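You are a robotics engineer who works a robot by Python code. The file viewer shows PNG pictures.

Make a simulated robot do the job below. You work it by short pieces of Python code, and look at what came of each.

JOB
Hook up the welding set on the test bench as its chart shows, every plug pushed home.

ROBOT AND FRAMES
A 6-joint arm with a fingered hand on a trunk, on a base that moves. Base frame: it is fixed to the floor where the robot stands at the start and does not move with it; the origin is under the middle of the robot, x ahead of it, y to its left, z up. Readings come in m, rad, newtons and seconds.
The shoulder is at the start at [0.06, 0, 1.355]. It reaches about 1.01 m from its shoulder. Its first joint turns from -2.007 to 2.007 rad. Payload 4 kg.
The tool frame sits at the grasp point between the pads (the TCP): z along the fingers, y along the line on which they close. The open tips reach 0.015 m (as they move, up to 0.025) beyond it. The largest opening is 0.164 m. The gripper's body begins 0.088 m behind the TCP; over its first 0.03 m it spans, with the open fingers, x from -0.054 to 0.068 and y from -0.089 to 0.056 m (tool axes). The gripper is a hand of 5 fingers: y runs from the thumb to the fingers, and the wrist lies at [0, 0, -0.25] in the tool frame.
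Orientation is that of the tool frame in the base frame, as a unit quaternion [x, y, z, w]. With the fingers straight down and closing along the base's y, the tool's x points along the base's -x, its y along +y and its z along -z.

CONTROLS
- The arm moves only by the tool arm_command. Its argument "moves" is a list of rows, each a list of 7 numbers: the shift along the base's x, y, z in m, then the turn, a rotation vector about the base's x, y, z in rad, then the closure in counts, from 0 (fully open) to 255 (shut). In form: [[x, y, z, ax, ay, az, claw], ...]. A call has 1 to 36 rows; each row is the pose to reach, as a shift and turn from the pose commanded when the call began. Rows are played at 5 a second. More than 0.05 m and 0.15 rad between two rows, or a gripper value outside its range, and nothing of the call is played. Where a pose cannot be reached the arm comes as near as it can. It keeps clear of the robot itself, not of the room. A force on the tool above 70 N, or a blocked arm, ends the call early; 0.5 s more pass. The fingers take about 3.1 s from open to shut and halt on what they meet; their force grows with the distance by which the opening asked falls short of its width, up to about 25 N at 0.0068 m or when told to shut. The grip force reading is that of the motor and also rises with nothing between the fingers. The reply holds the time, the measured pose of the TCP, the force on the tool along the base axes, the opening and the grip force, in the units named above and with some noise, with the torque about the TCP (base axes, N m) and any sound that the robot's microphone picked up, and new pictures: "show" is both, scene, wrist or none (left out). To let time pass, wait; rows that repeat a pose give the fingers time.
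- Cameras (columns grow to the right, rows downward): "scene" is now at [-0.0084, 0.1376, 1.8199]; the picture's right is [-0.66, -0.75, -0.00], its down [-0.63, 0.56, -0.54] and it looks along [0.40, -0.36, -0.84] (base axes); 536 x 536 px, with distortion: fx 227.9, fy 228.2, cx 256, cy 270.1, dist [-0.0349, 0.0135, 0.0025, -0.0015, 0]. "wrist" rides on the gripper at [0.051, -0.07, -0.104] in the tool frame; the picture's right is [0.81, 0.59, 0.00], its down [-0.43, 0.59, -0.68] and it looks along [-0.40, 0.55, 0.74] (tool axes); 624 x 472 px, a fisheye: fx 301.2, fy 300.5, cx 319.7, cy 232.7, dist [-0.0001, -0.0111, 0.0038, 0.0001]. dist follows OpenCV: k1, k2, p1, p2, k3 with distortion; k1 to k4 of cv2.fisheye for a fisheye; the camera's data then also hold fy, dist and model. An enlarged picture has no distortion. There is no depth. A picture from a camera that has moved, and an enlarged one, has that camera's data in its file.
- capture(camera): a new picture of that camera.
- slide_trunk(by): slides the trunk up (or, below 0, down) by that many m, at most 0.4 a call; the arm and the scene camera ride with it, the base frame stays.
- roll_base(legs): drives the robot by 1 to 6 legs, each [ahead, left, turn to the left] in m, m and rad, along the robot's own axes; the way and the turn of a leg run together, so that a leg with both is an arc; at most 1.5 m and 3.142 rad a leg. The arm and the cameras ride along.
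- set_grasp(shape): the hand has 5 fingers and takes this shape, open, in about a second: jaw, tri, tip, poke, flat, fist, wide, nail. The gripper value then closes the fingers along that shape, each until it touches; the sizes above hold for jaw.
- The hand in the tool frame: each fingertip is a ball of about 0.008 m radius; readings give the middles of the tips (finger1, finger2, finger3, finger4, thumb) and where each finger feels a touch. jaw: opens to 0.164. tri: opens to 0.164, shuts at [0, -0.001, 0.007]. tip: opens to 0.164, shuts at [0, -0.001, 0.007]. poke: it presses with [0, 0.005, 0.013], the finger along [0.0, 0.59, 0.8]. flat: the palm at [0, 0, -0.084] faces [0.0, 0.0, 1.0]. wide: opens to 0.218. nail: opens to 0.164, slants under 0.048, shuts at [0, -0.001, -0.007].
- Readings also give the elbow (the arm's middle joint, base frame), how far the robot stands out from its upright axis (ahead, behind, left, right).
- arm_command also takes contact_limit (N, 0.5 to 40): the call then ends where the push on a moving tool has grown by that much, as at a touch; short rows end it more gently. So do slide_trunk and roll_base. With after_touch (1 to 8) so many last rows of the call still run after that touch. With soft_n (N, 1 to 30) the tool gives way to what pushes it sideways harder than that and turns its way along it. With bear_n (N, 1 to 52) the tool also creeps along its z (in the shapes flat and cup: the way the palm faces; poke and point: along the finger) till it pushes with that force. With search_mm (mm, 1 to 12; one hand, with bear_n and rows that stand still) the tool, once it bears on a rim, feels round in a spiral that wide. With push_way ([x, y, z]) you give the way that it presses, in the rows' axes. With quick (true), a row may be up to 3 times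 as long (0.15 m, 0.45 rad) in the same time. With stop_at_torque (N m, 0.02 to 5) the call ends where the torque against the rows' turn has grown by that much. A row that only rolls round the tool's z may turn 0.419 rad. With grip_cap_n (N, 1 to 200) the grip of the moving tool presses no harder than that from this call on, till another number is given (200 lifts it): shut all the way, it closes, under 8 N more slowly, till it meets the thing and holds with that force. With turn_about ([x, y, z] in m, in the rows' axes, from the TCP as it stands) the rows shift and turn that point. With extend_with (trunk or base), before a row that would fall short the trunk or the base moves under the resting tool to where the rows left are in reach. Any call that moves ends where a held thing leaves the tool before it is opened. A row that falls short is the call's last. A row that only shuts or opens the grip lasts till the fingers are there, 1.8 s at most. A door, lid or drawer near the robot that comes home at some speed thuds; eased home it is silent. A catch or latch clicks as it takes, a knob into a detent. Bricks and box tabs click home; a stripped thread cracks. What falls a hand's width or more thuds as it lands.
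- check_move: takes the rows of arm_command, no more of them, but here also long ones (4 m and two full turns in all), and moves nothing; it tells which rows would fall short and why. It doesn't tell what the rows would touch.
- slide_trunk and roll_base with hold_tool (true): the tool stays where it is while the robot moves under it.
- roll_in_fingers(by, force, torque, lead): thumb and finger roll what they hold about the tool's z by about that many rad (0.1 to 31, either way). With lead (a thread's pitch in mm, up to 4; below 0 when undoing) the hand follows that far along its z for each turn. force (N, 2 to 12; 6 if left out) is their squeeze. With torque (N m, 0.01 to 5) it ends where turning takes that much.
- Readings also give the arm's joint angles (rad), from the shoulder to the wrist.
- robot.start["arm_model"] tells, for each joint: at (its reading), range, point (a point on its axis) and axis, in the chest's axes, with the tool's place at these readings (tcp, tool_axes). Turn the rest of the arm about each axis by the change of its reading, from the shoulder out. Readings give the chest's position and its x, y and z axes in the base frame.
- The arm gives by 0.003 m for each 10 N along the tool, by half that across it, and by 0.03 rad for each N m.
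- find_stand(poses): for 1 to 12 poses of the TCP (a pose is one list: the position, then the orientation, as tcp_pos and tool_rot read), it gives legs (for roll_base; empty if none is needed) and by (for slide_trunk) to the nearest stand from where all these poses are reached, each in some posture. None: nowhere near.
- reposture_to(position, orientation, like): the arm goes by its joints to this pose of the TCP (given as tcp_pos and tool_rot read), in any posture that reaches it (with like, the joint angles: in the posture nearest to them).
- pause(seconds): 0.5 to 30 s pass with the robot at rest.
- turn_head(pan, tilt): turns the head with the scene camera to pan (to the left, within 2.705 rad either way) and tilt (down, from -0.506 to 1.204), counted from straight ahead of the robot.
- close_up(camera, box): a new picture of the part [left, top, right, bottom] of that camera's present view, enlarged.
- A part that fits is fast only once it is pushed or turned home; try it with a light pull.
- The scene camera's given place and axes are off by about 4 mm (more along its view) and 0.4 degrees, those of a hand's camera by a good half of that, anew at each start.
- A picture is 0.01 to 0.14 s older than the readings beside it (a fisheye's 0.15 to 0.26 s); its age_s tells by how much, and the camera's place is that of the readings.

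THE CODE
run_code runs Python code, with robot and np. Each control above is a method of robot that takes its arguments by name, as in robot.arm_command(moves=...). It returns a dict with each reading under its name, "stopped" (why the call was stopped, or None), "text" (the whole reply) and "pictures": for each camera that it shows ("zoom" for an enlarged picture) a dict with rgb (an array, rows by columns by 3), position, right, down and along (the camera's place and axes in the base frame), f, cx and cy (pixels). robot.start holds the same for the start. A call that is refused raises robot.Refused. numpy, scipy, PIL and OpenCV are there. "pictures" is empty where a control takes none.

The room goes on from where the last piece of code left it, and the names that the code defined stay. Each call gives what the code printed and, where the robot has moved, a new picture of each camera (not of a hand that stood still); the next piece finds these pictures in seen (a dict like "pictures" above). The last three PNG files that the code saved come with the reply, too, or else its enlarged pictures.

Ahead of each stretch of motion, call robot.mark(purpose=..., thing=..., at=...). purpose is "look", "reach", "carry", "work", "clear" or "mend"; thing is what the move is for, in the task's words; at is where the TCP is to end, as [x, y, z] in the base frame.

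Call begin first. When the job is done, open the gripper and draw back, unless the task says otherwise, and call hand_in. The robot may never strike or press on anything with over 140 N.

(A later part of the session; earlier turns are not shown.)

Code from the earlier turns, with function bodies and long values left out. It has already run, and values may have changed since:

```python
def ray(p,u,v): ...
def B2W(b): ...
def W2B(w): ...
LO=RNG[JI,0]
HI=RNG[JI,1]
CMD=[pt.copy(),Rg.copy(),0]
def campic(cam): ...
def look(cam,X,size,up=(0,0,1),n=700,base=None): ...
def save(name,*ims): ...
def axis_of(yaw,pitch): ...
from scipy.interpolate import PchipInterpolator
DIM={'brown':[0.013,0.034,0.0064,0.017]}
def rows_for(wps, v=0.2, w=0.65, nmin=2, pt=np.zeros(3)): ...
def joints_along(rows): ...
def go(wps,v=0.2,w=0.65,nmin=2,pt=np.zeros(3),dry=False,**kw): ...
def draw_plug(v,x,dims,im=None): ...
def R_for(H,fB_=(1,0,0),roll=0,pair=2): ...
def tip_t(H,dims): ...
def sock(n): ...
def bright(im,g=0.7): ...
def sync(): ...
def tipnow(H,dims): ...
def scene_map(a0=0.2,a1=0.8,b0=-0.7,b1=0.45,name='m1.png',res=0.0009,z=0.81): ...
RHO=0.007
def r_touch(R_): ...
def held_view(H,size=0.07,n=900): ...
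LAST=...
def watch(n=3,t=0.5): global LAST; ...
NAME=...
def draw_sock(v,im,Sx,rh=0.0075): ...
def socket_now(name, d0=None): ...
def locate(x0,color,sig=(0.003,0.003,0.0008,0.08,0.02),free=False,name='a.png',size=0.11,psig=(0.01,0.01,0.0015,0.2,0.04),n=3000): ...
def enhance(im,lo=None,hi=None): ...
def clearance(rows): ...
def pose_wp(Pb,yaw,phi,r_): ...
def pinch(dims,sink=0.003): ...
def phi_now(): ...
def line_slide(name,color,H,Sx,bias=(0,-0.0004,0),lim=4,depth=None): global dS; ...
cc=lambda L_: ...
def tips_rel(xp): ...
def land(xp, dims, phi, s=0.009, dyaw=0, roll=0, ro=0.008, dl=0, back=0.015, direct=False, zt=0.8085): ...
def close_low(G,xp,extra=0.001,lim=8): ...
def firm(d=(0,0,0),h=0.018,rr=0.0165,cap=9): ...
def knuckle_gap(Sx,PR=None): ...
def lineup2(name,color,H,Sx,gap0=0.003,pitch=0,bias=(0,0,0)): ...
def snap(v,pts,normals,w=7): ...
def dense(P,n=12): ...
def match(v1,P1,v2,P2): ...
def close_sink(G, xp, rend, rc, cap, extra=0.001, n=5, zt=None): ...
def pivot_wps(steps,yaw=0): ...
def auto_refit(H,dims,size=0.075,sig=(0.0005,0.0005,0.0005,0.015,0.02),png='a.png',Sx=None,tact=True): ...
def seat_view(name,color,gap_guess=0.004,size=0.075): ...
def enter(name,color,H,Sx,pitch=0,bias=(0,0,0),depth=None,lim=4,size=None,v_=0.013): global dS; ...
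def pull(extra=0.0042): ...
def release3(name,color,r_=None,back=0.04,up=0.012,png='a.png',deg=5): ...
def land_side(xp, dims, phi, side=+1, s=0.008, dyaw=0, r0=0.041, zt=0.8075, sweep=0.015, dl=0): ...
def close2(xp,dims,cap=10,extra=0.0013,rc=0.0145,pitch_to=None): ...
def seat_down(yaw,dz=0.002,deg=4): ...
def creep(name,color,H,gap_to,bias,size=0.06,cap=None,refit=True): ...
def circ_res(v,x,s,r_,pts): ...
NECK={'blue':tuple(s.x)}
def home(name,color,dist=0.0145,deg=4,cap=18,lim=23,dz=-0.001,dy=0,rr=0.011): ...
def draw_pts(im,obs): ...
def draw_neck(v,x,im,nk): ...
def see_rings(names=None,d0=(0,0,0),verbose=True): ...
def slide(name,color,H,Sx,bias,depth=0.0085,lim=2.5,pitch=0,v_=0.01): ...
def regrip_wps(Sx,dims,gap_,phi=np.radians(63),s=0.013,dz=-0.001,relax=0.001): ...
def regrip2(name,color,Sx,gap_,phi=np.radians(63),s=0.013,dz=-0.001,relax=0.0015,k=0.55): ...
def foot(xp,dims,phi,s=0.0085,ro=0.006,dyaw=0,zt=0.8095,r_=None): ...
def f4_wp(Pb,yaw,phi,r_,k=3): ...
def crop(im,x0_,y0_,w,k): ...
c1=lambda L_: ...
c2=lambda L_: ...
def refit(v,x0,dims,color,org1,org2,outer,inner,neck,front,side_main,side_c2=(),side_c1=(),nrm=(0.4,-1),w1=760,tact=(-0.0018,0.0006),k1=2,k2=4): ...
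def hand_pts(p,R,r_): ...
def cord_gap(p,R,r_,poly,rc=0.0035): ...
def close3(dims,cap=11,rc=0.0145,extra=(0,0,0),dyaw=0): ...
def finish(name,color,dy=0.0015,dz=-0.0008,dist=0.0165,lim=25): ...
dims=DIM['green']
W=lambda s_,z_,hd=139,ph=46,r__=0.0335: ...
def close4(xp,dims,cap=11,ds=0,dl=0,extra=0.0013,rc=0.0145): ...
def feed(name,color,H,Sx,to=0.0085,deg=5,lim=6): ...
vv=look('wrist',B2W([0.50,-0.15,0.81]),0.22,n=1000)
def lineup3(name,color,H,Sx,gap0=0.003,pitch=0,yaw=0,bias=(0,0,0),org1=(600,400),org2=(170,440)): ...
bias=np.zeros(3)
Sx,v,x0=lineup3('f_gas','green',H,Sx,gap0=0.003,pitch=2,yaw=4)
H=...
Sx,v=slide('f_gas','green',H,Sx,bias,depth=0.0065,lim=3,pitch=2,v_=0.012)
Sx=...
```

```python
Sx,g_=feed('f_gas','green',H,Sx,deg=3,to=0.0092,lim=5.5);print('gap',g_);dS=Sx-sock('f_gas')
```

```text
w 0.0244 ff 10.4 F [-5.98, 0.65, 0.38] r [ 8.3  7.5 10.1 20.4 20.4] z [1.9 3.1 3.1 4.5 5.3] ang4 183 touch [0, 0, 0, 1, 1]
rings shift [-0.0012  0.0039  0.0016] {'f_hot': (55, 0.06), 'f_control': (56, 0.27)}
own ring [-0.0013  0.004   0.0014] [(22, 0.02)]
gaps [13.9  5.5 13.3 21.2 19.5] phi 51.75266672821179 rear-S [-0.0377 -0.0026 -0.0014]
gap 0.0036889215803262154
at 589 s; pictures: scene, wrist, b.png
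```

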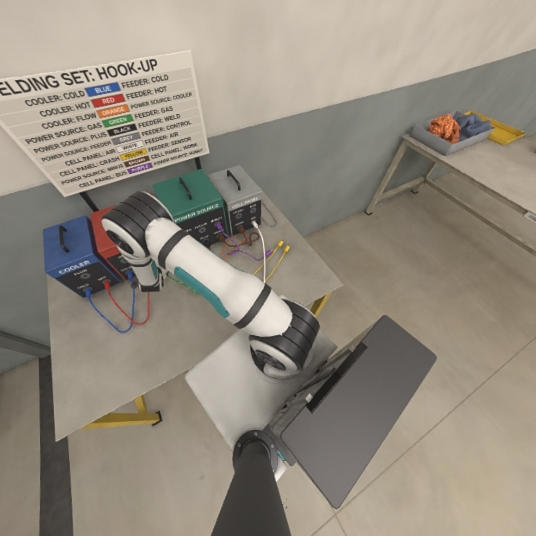

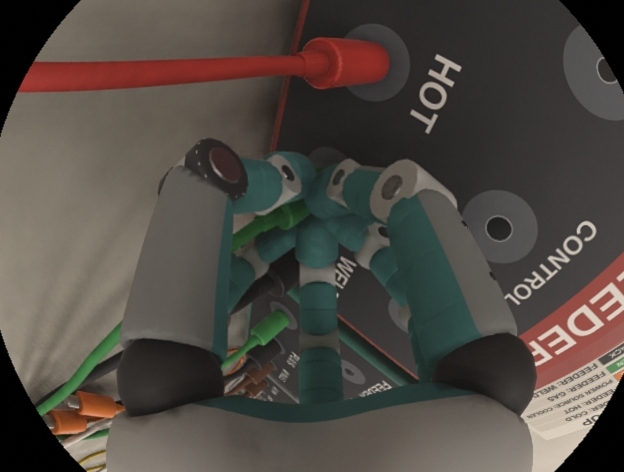

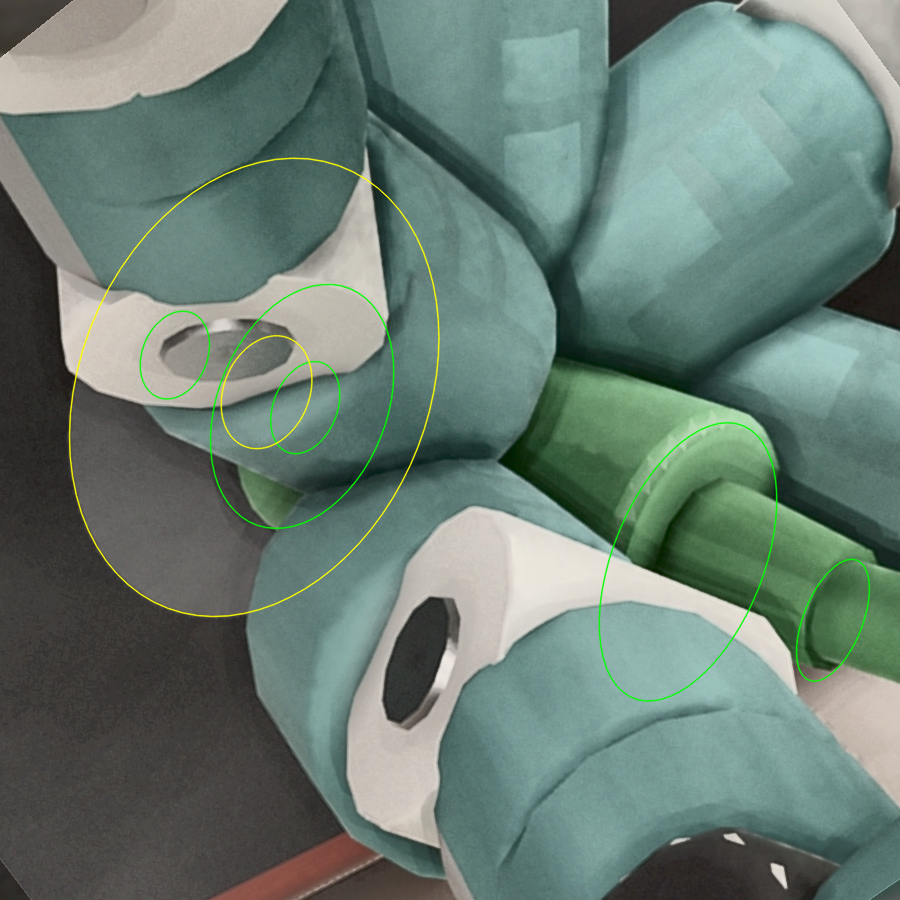

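```python
regrip2('f_gas','green',Sx+[0,-0.001,0],0.005,relax=0.0042,dz=-0.001,k=0.7)
```

```text
w 0.0163 ff 25.3 F [0.64, 2.85, 2.57] r [ 8.2 13.3 16.6 18.  12. ] z [6.  4.3 4.5 5.8 4.6] ang4 195 touch [1, 1, 1, 1, 1]
tips (s,l,u) [[18.1, 7.6, 5.0], [21.2, 1.0, 14.7], [17.6, -15.9, 7.1], [10.0, -11.2, -10.2], [10.9, 7.2, -5.8]]
touch (s,l,u) [[17.3, 4.7, 4.0], [25.7, -3.2, 7.8], [16.8, -12.2, 5.7], [10.0, -8.2, -5.9], [12.9, 3.1, -4.0]]
at 593 s; pictures: scene, wrist, a.png
```

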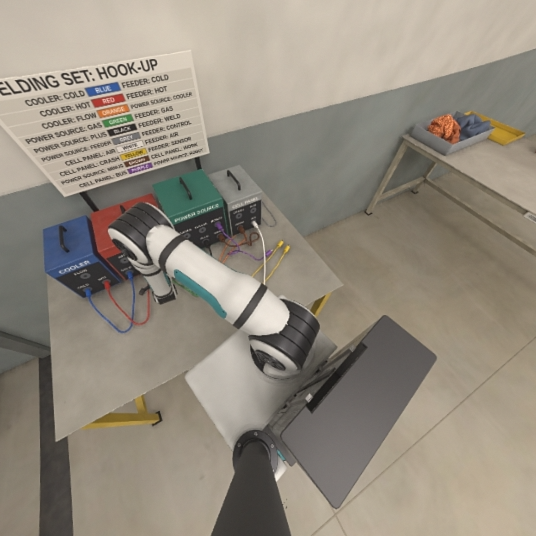

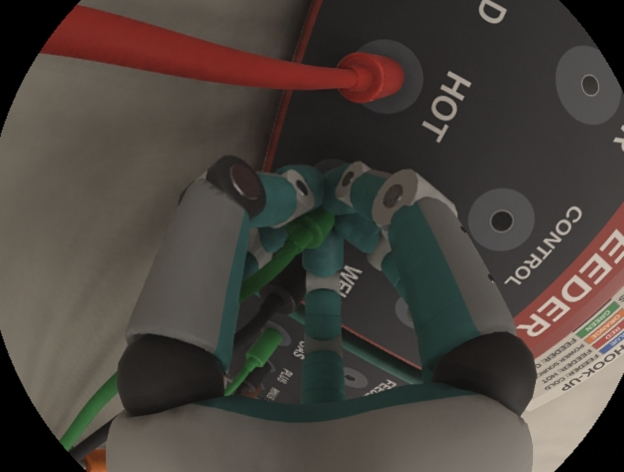

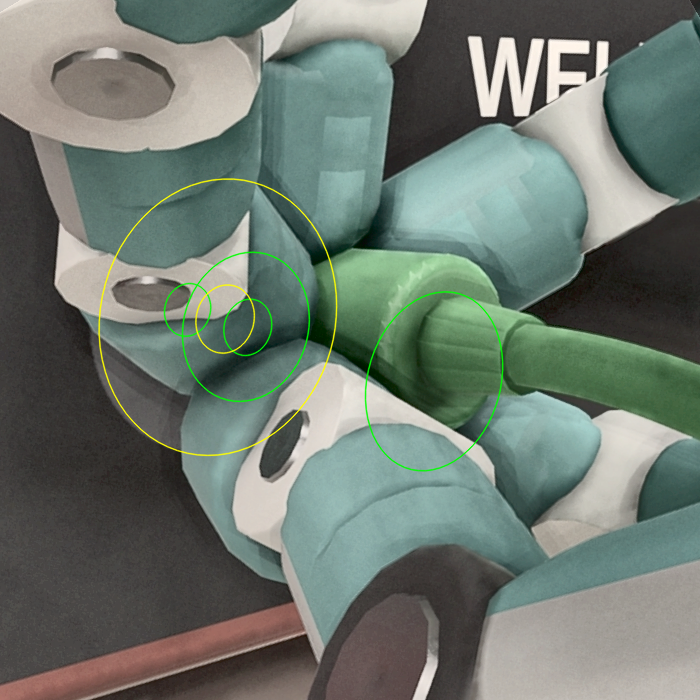

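```python
out=finish('f_gas','green',dy=0.002,dz=-0.001,dist=0.0155)
L=scene_map(0.2,0.8,-0.7,0.45)
```

```text
>> heard: snap
push F [-19.3364   0.8906   9.7   ] advanced [ 0.0047  0.002  -0.0011] snap
pull F [3.3706 2.3747 5.2   ]
w 0.0499 ff 0.1 F [0.27, -0.67, 0.14] r [32.7 33.  33.4 34.5 33.1] z [6.6 6.7 6.8 6.3 5.7] ang4 196 touch []
rings shift [-0.0005  0.0048  0.0011] {'f_hot': (54, 0.18), 'f_gas': (41, 0.08), 'f_weld': (36, 0.04), 'f_air': (72, 0.1)}
n 35 med err mm 0.00
f_gas green front of body minus socket [-0.0007  0.0001 -0.    ] angles [1.0718 0.9556]
at 598 s; pictures: scene, wrist, a.png, m1.png
```

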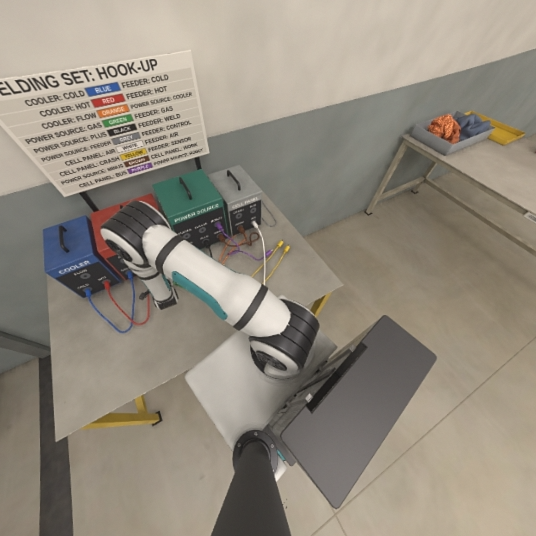

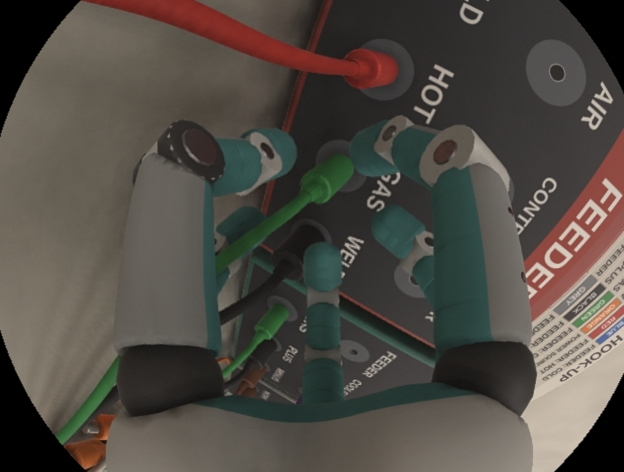

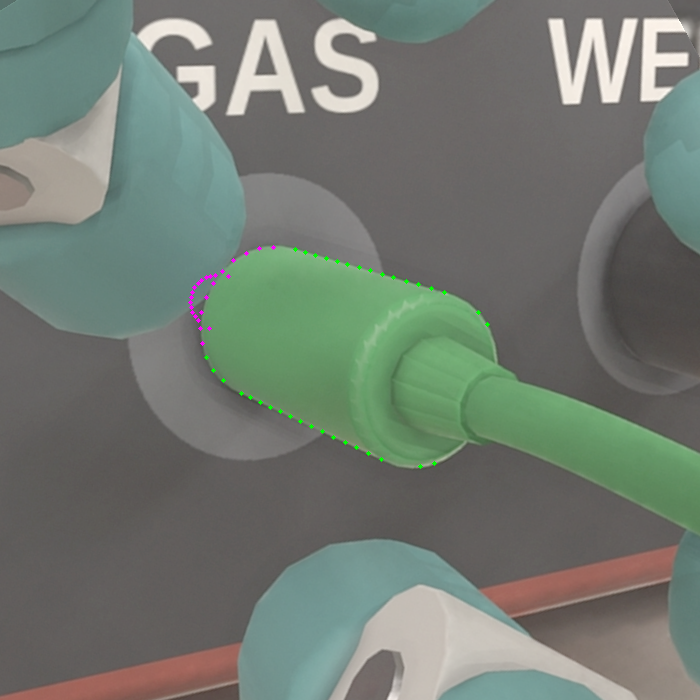

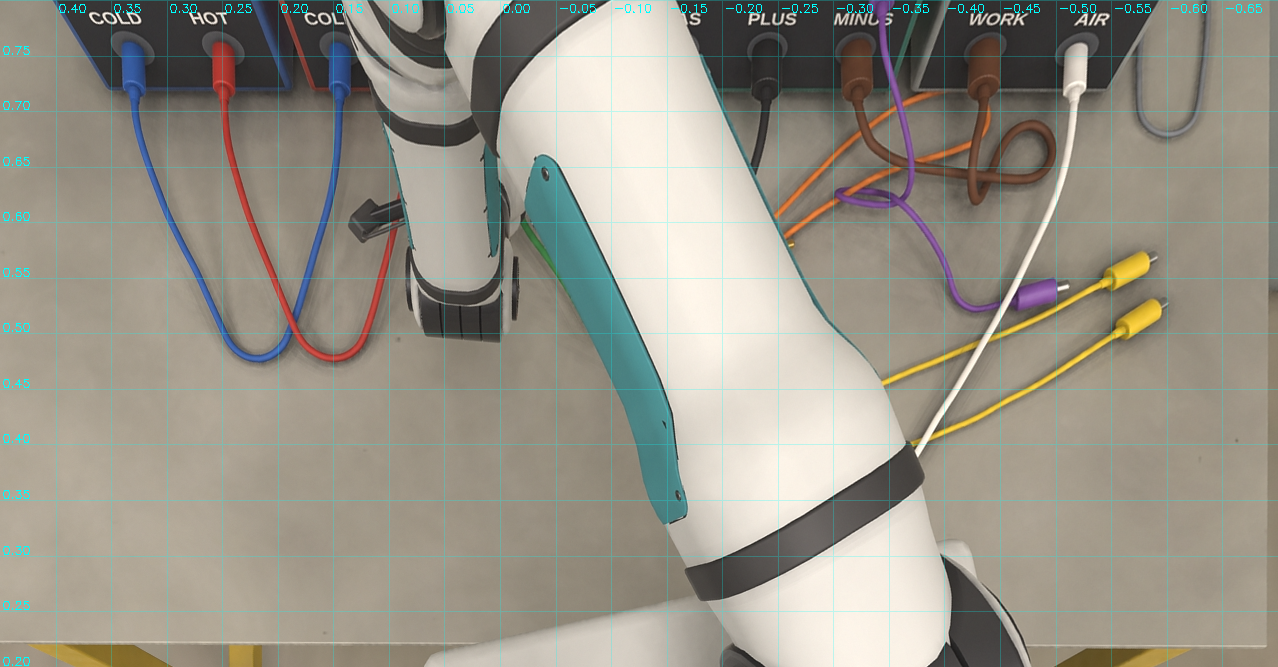

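```python
dims=DIM['white'];sync()
wps=[pose_wp([0.615,0.0,0.89],-10,55,0.034),pose_wp([0.555,-0.09,0.90],-35,49,0.034),pose_wp([0.515,-0.165,0.88],-50,47,0.034)]
rows=go(wps,dry=True);print(clearance(rows).min(0))
robot.mark(purpose='reach',thing='free white plug',at=pose_wp([0.555,-0.22,0.81],-50,47,0.033)[0].tolist())
go(wps,v=0.16,w=0.6,quiet=True,grip_cap_n=200);watch(1)
L=scene_map(0.25,0.75,-0.55,0.05,res=0.0005)
v=look('wrist',B2W([0.55,-0.21,0.81]),0.2,n=1000);save('a.png',enhance(v['rgb']))
```

```text
rows 9 maxerr 7.083632259082763e-06 margins [1.526  1.0791 0.3779 1.3278 0.4761 2.4895] min|q6| 0.7927321823835324 end [-0.2868  0.7843  2.1877  1.5345 -0.7996  0.3995]
[0.038  0.0274]
w 0.051 ff 0.2 F [-0.2, 0.07, -0.1] r [33.7 33.  33.7 33.1 34.3] z [7.2 6.7 6.8 5.8 7.4] ang4 197 touch []
at 601 s; pictures: scene, wrist, m1.png, a.png
```

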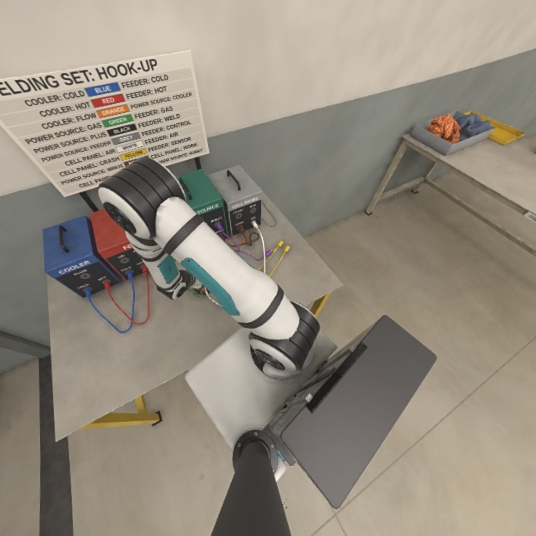

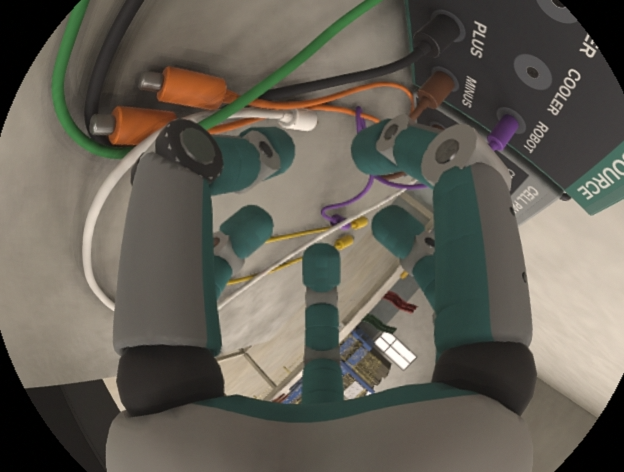

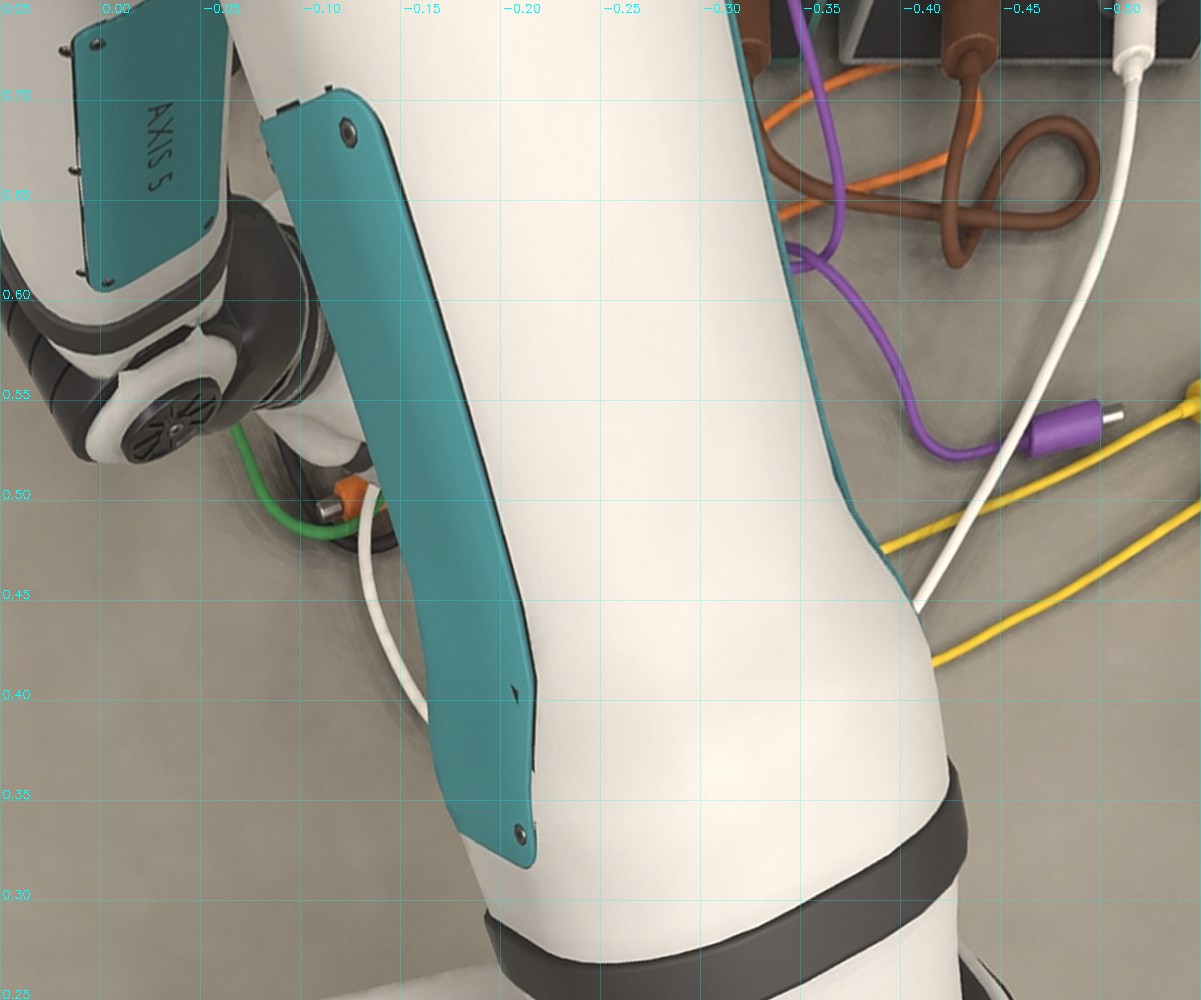

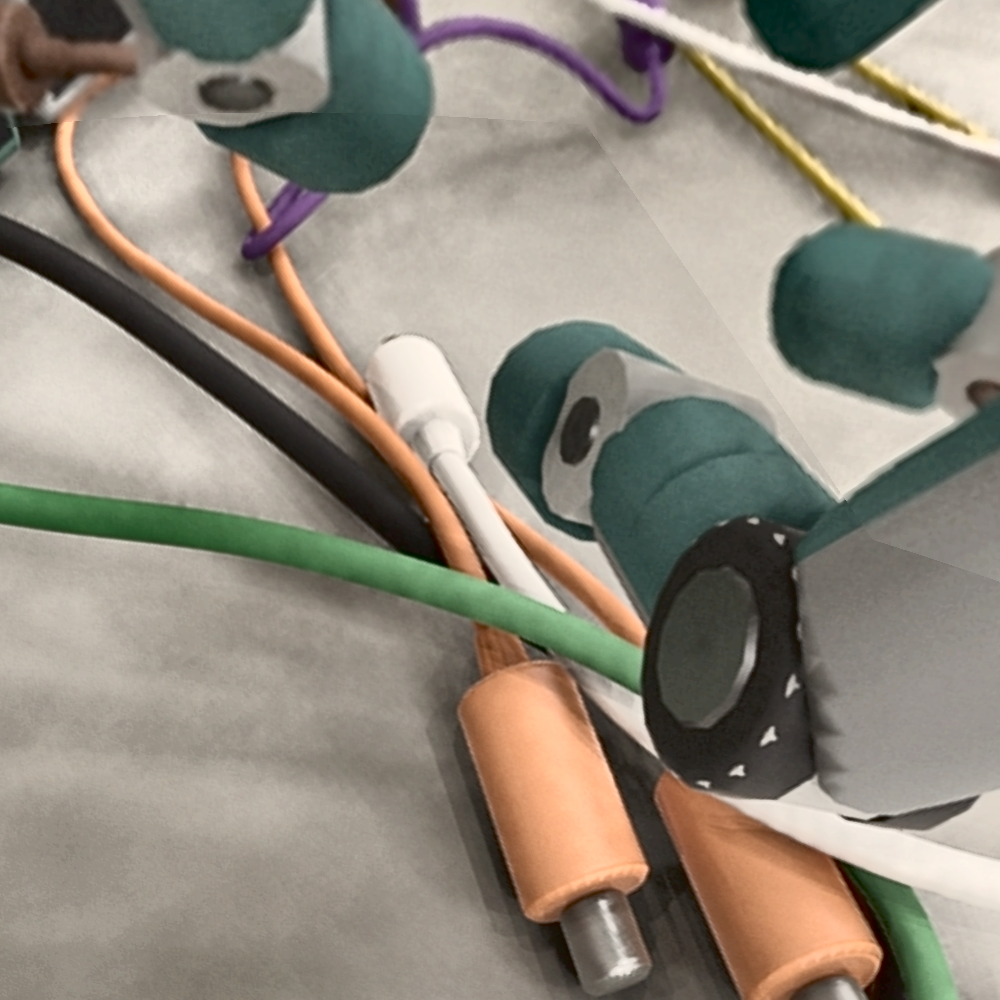

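```python
import inspect
L=scene_map(0.25,0.8,-0.68,0.1,name='m1.png',res=0.0008)
v=look('wrist',B2W([0.54,-0.19,0.81]),0.22,n=1000);save('a.png',bright(v['rgb'],0.8))
p=campic('wrist');save('b.png',p['rgb'])
```

```text
at 601 s; pictures: m1.png, a.png, b.png
```

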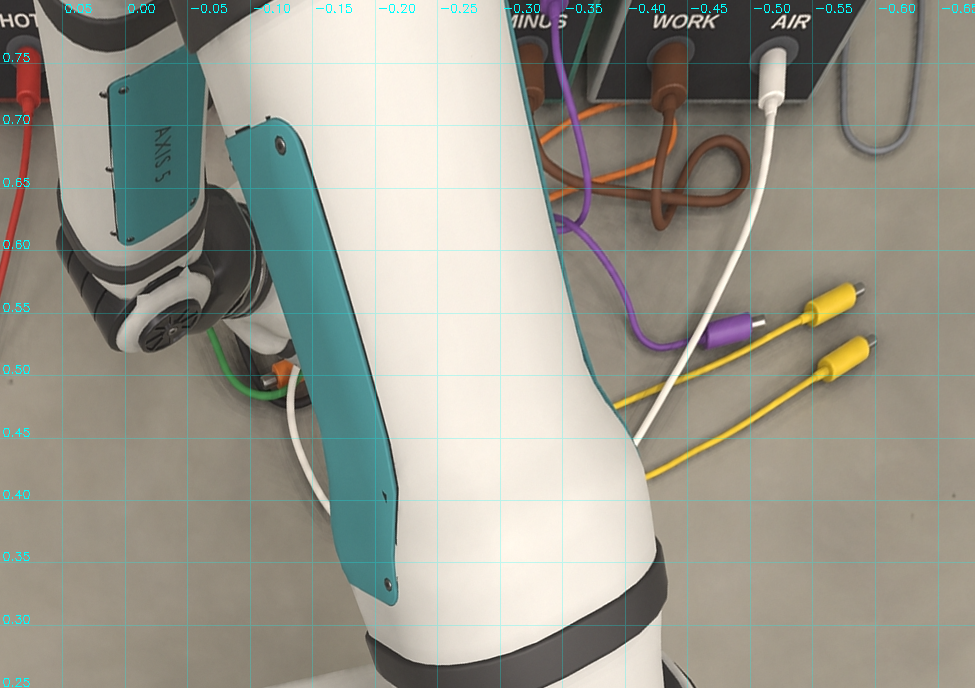

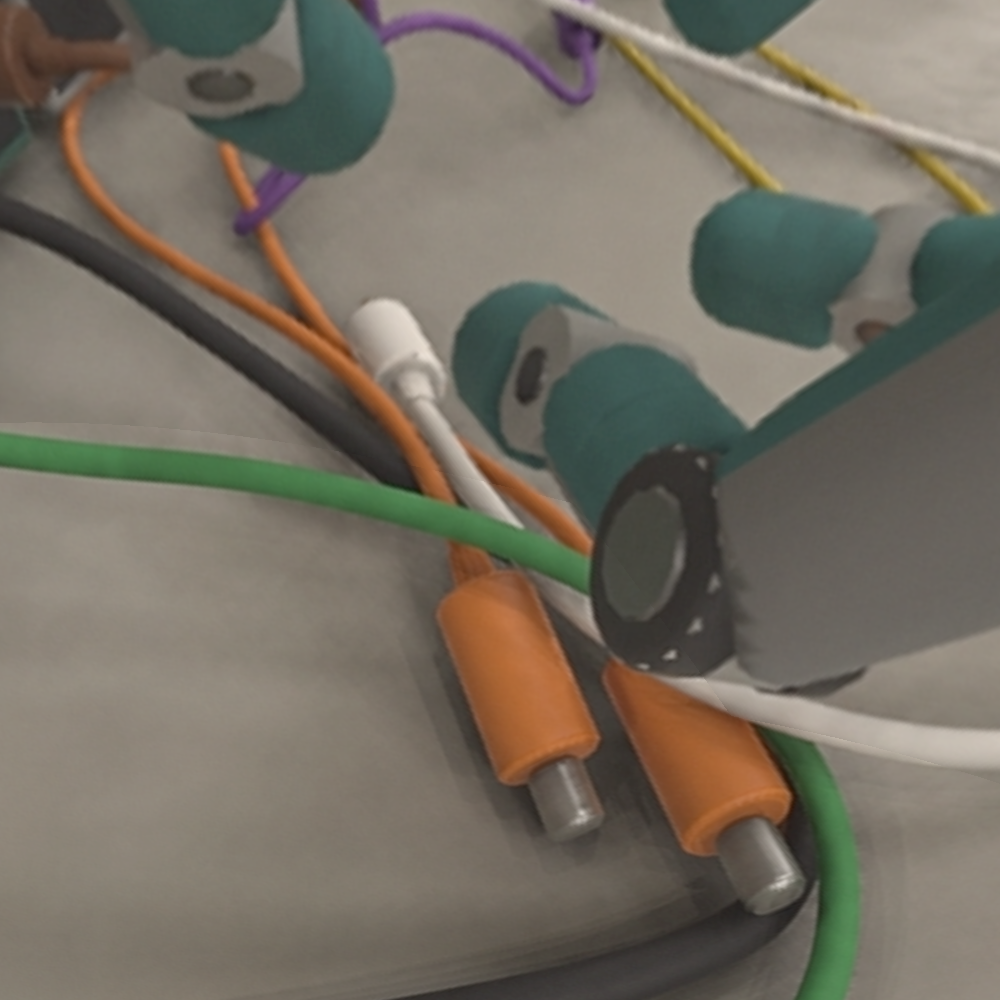

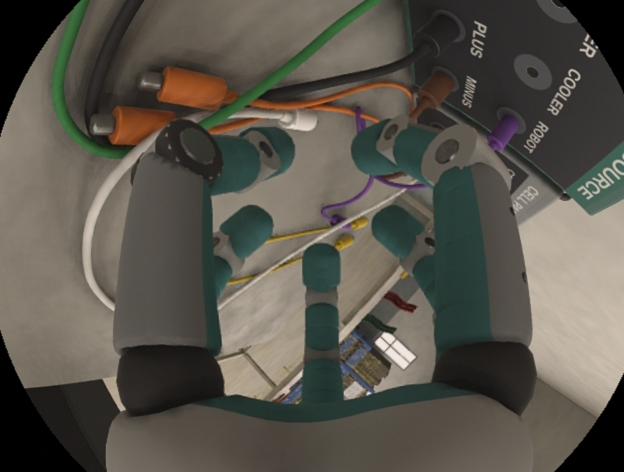

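```python
L=scene_map(0.2,0.75,-0.3,0.4,name='m1.png',res=0.0007)
v=look('wrist',B2W([0.46,-0.15,0.81]),0.2,n=900);vs=look('scene',B2W([0.46,-0.14,0.81]),0.2,n=900);save('a.png',bright(v['rgb'],0.8),vs['rgb'])
print(W2B(v['position']),W2B(vs['position']))
```

```text
[ 0.5267 -0.0494  0.9581] [-0.0241 -0.0994  1.7092]
at 601 s; pictures: m1.png, a.png
```

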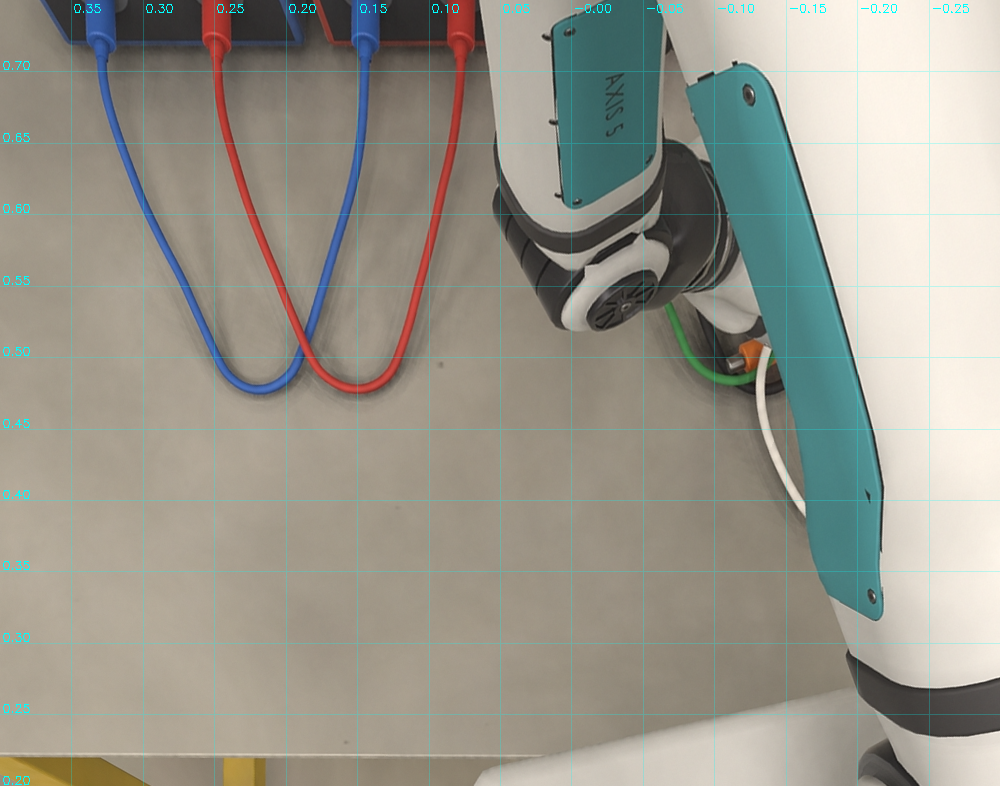

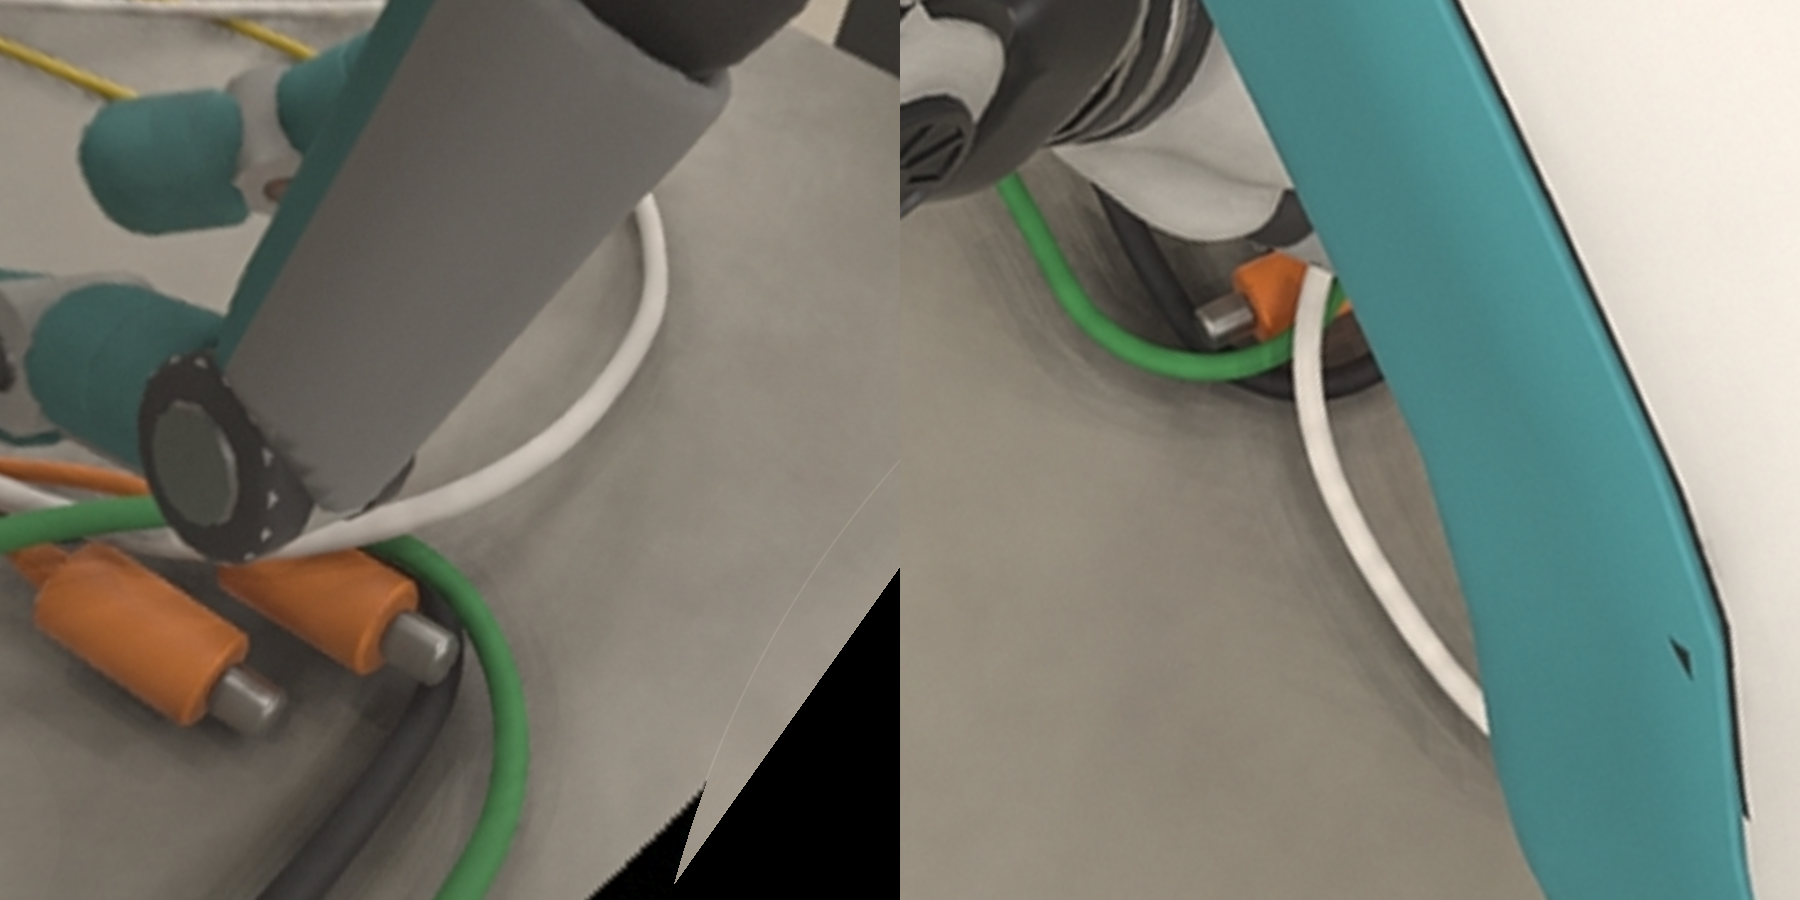

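```python
def tri_curve(v1,p1,v2,p2):
    p2=np.array(p2,float);t=np.linspace(0,len(p2)-1,300);D=PchipInterpolator(np.arange(len(p2)),p2)(t);R2=[ray(v2,*q) for q in D];out=[]
    for q in p1:
        o,d=ray(v1,*q);best=None
        for o2,d2 in R2:
            A=np.c_[d,-d2];s=np.linalg.lstsq(A,o2-o,rcond=None)[0];e=np.linalg.norm(o+s[0]*d-o2-s[1]*d2)
            if best is None or e<best[0]:best=(e,o+s[0]*d)
        out.append(np.r_[W2B(best[1]),best[0]])
    return np.array(out)
Wc=tri_curve(v,[(300,545),(400,517),(480,487),(550,447),(600,400),(635,345),(655,280)],vs,[(418,285),(408,350),(410,410),(425,470),(455,535),(490,595),(530,655),(575,710)]);print(Wc)
def onz(v,uv,z):
    o,d=ray(v,*uv);return W2B(o+d*(z-o[2])/d[2])
print([onz(v,q,0.803).round(3) for q in [(600,400),(635,345),(655,280),(650,215)]])
xo1,_=locate(np.r_[0.535,-0.15,0.812,np.radians(105),0],'orange',sig=(0.006,0.006,0.003,0.15,0.1),psig=(0.03,0.03,0.006,0.5,0.3),name='b.png',n=5000)
print(Wc)
```

```text
[[ 0.5011 -0.1396  0.8199  0.005 ]
 [ 0.4829 -0.1327  0.823   0.    ]
 [ 0.4651 -0.1315  0.8207  0.0001]
 [ 0.4405 -0.1388  0.8093  0.    ]
 [ 0.4173 -0.1479  0.8025  0.0024]
 [ 0.4099 -0.1472  0.8178  0.0022]
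 [ 0.4214 -0.1364  0.8499  0.    ]]
[array([ 0.418, -0.148,  0.803]), array([ 0.398, -0.157,  0.803]), array([ 0.376, -0.174,  0.803]), array([ 0.357, -0.197,  0.803])]
n 65 med err mm 0.07
orange [ 0.54   -0.1568  0.8176] [115.047   -3.7356] [0.0093 0.034  0.005  0.0115]
[[ 0.5011 -0.1396  0.8199  0.005 ]
 [ 0.4829 -0.1327  0.823   0.    ]
 [ 0.4651 -0.1315  0.8207  0.0001]
 [ 0.4405 -0.1388  0.8093  0.    ]
 [ 0.4173 -0.1479  0.8025  0.0024]
 [ 0.4099 -0.1472  0.8178  0.0022]
 [ 0.4214 -0.1364  0.8499  0.    ]]
at 601 s; pictures: b.png
```

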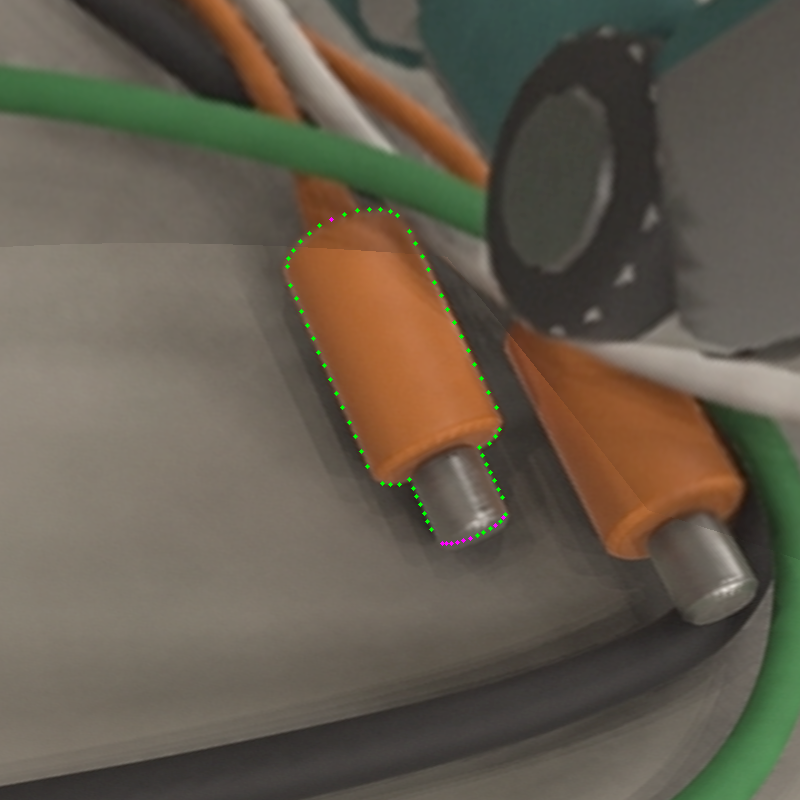

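```python
sync()
rc_=r_touch(0.003);print(rc_,RHO)
seq=[pose_wp([0.465,-0.145,0.875],-15,44,0.033),pose_wp([0.448,-0.1355,0.85],8,42,0.033),pose_wp([0.45,-0.135,0.815],8,42,0.033),
 pose_wp([0.435,-0.11,0.87],0,42,rc_),pose_wp([0.41,-0.07,0.94],0,42,rc_),pose_wp([0.39,-0.02,0.96],10,42,rc_),pose_wp([0.35,-0.04,0.87],20,35,rc_),pose_wp([0.31,-0.06,0.815],25,30,rc_)]
for k in range(2,len(seq)+1):
    rows=go(seq[:k],dry=True)
print(clearance(rows).min(0))
print(robot.check_move(moves=[list(map(float,r_)) for r_ in rows[::2]])['text'])
```

```text
0.01701258931609391 0.007
rows 9 maxerr 6.202952978127897e-06 margins [1.6562 1.0352 0.0176 1.3782 0.4727 2.2873] min|q6| 0.7761912419803881 end [-0.0576  0.8036  2.5455  0.1099 -0.9411  0.6651]
rows 10 maxerr 4.384081028278513e-06 margins [1.6563 1.035  0.0149 1.3767 0.4142 2.2882] min|q6| 0.7757927392521622 end [-0.0577  0.9339  2.474   0.1056 -0.9996  0.6727]
rows 13 maxerr 0.007446153558036388 margins [1.6563 1.0349 0.     1.376  0.4184 2.2528] min|q6| 0.7756097466361884 end [-0.2822  0.7602  2.5656  0.4162 -0.9104  0.7491]
rows 15 maxerr 0.08103423845313658 margins [1.4694 0.7556 0.     1.3761 0.4196 2.2534] min|q6| 0.7225632745402151 end [-0.4854  0.4414  2.5656  0.7112 -0.7226  0.6162]
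rows 17 maxerr 0.09709454375830973 margins [1.3499 0.6593 0.     1.3738 0.4178 2.2595] min|q6| 0.6618505845694223 end [-0.6048  0.3452  2.5656  0.7155 -0.6619  0.5392]
rows 19 maxerr 0.10881417987874505 margins [1.3626 0.6494 0.     1.3754 0.4209 2.2547] min|q6| 0.6424766912307371 end [-0.5065  0.6795  2.5656  0.2894 -0.8224  0.7399]
rows 23 maxerr 0.10215588298611962 margins [1.3593 0.6635 0.     1.3692 0.4197 2.2437] min|q6| 0.6465839093014937 end [-0.4762  0.9078  2.5656  0.1577 -0.9346  0.7579]
[0.0035 0.1433]
would fall short: row 8, 9, 10, 11, 12 (row 8: joint 3 at its end (1 is at the shoulder); short by 0.063 m and 0.035 rad; the last pose is in reach with the trunk moved by 0.05 m; with extend_with the robot looks for a place from which the rows are in reach)
fingertips at the last pose, as now bent (base frame): [[0.304, -0.092, 0.827], [0.33, -0.119, 0.838], [0.318, -0.154, 0.826], [0.284, -0.149, 0.809], [0.275, -0.11, 0.808]]
at 601 s; pictures: scene, wrist
```

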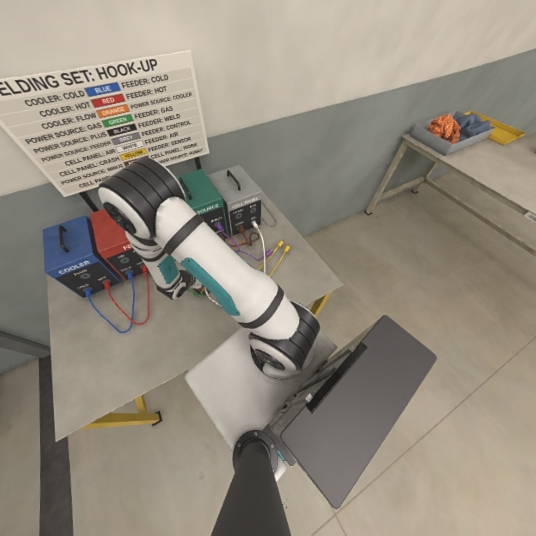

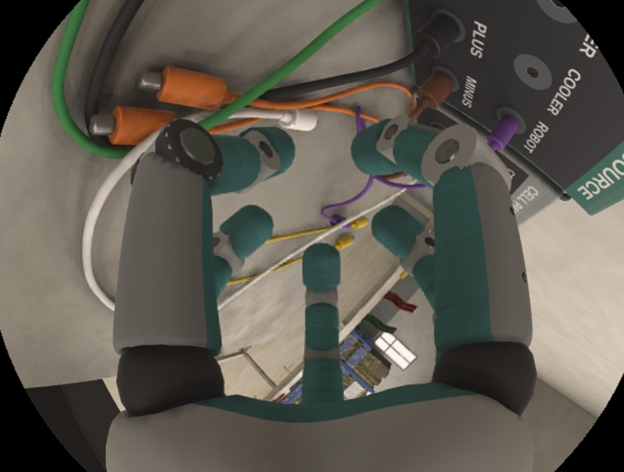

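```python
def try_seq(seq,dc=(0,0,0),v=0.2):
    global LAST
    old=LAST['chest position'];LAST['chest position']=list(np.array(old)+dc)
    try:
        rows=rows_for(seq,v);Q,E=joints_along(np.r_[np.zeros((1,7)),rows])
    finally:LAST['chest position']=old
    return E.max(),np.minimum(Q-LO,HI-Q).min(0).round(2),np.abs(Q[:,4]).min().round(2),Q[-1].round(2)
for dz in (0.05,0.1,0.15,0.2):
    print(dz,try_seq(seq,(0,0,dz)))
    for n in ['cool_flow','f_air','c_bus','ps_cooler']:
        print('   ',n,try_seq([pose_wp(sock(n)+[-0.12,0,0],0,46,0.03),pose_wp(sock(n)+[-0.02,0,0],0,46,0.03)],(0,0,dz)))
```

```text
0.05 (np.float64(0.050809595013311094), array([1.36, 0.91, 0.  , 1.39, 0.35, 2.21]), np.float64(0.79), array([-0.48,  1.11,  2.53,  0.15, -1.01,  0.77]))
    cool_flow (np.float64(7.290221085705853e-06), array([1.14, 1.22, 0.45, 0.95, 0.56, 2.3 ]), np.float64(0.59), array([-0.6 ,  1.24,  1.07,  1.91, -0.59, -0.7 ]))
    f_air (np.float64(9.767734292854599e-06), array([1.33, 1.18, 0.45, 1.3 , 0.61, 2.51]), np.float64(0.46), array([-0.41,  1.  ,  1.57,  1.29, -0.46, -0.17]))
    c_bus (np.float64(8.705001475237967e-06), array([1.08, 1.1 , 0.28, 1.39, 0.61, 1.76]), np.float64(0.45), array([ 0.76,  0.95,  1.7 , -1.05, -0.45,  1.24]))
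    ps_cooler (np.float64(9.195312324225956e-06), array([1.67, 1.06, 0.23, 1.39, 0.61, 2.35]), np.float64(0.47), array([ 0.24,  0.85,  1.96, -0.05, -0.47,  0.65]))
0.1 (np.float64(8.914977794910196e-06), array([1.36, 1.12, 0.01, 1.45, 0.31, 2.17]), np.float64(0.81), array([-0.48,  1.27,  2.41,  0.15, -1.06,  0.78]))
    cool_flow (np.float64(9.87531549633516e-06), array([1.14, 1.35, 0.54, 0.99, 0.58, 2.35]), np.float64(0.58), array([-0.6 ,  1.35,  0.98,  1.87, -0.58, -0.66]))
    f_air (np.float64(9.798031283019229e-06), array([1.33, 1.31, 0.54, 1.36, 0.6 , 2.43]), np.float64(0.47), array([-0.41,  1.12,  1.5 ,  1.2 , -0.47, -0.06]))
    c_bus (np.float64(8.30337778631361e-06), array([1.08, 1.25, 0.36, 1.45, 0.56, 1.87]), np.float64(0.47), array([ 0.76,  1.07,  1.63, -0.96, -0.47,  1.14]))
    ps_cooler (np.float64(9.699505468834626e-06), array([1.67, 1.22, 0.31, 1.45, 0.57, 2.33]), np.float64(0.54), array([ 0.24,  0.98,  1.9 , -0.04, -0.54,  0.65]))
0.15 (np.float64(8.424308998548958e-06), array([1.36, 1.28, 0.11, 1.48, 0.29, 2.13]), np.float64(0.82), array([-0.48,  1.42,  2.27,  0.14, -1.07,  0.78]))
    cool_flow (np.float64(7.549248826698424e-06), array([1.14, 1.22, 0.64, 1.  , 0.58, 2.36]), np.float64(0.58), array([-0.6 ,  1.49,  0.85,  1.86, -0.58, -0.64]))
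    f_air (np.float64(7.609730309868137e-06), array([1.33, 1.45, 0.64, 1.41, 0.59, 2.38]), np.float64(0.49), array([-0.41,  1.24,  1.42,  1.14, -0.49,  0.01]))
    c_bus (np.float64(8.460145084082823e-06), array([1.08, 1.4 , 0.46, 1.48, 0.52, 1.93]), np.float64(0.5), array([ 0.76,  1.2 ,  1.54, -0.9 , -0.5 ,  1.07]))
    ps_cooler (np.float64(8.810552252912993e-06), array([1.66, 1.37, 0.41, 1.48, 0.52, 2.28]), np.float64(0.59), array([ 0.24,  1.11,  1.81, -0.04, -0.59,  0.64]))
0.2 (np.float64(9.218583791536892e-06), array([1.36, 1.14, 0.22, 1.5 , 0.29, 2.1 ]), np.float64(0.82), array([-0.48,  1.56,  2.13,  0.15, -1.07,  0.78]))
    cool_flow (np.float64(7.74881409511109e-06), array([1.14, 1.05, 0.62, 0.96, 0.59, 2.31]), np.float64(0.59), array([-0.6 ,  1.66,  0.66,  1.9 , -0.59, -0.69]))
    f_air (np.float64(8.910883728301185e-06), array([1.33, 1.33, 0.75, 1.43, 0.59, 2.35]), np.float64(0.49), array([-0.41,  1.37,  1.31,  1.11, -0.49,  0.05]))
    c_bus (np.float64(9.323095319760218e-06), array([1.08, 1.35, 0.57, 1.5 , 0.49, 1.97]), np.float64(0.51), array([ 0.76,  1.33,  1.44, -0.86, -0.51,  1.03]))
    ps_cooler (np.float64(8.259502967049987e-06), array([1.66, 1.35, 0.52, 1.5 , 0.48, 2.25]), np.float64(0.62), array([ 0.24,  1.25,  1.71, -0.04, -0.62,  0.64]))
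at 601 s; pictures: none, as the robot has not moved
```

```python
robot.mark(purpose='reach',thing='white lead (cord behind its free plug)',at=[float(t) for t in seq[2][0]])
LAST=robot.slide_trunk(by=0.14,hold_tool=True);print(LAST['text'][:900])
sync();print(try_seq(seq))
rows=rows_for(seq);print(robot.check_move(moves=[list(map(float,r_)) for r_ in rows])['text'][:400])
```

```text
time: 604.0
tcp_pos: [0.476, -0.2835, 0.9066]
tool_rot: [0.915, -0.065, 0.212, 0.338]
wrist_force: [-0.4, -0.7, 0.5]
wrist_torque: [-0.03, -0.02, 0.0]
width: 0.051
finger_force: 0.1
shape: jaw
fingertips: [[0.0323, -0.0097, 0.0072], [0.0197, 0.0265, 0.0067], [-0.0197, 0.0273, 0.0068], [-0.0316, -0.0098, 0.0058], [-0.0002, -0.0343, 0.0074]]
joint angles: [-0.288, 1.178, 0.0, 1.951, 1.382, -0.817, 0.616]
elbow: [0.3454, -0.1359, 1.482]
trunk travel left (down, up): [-0.913, 0.077]
robot x, y, heading: [-0.0401, -0.2346, 0.002]
stands out: [0.574, 0.326, 0.31, 0.31]
chest position: [-0.0367, -0.2319, 1.3821]
chest axes: [[1.0, 0.0016, -0.0017], [-0.0016, 1.0, -0.0013], [0.0017, 0.0013, 1.0]]
head pan, tilt: [-0.724, 1.002]
(np.float64(8.629962722371405e-06), array([1.35, 1.26, 0.08, 1.47, 0.29, 2.13]), np.float64(0.82), array([-0.49,  1.39,  2.31,  0.15, -1.07,  0.79]))
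every row is in reach
fingertips at the last pose, as now bent (base frame): [[0.305, -0.091, 0.828], [0.331, -0.118, 0.839], [0.318, -0.154, 0.827], [0.284, -0.148, 0.81], [0.275, -0.11, 0.809]]
at 604 s; pictures: scene, wrist
```

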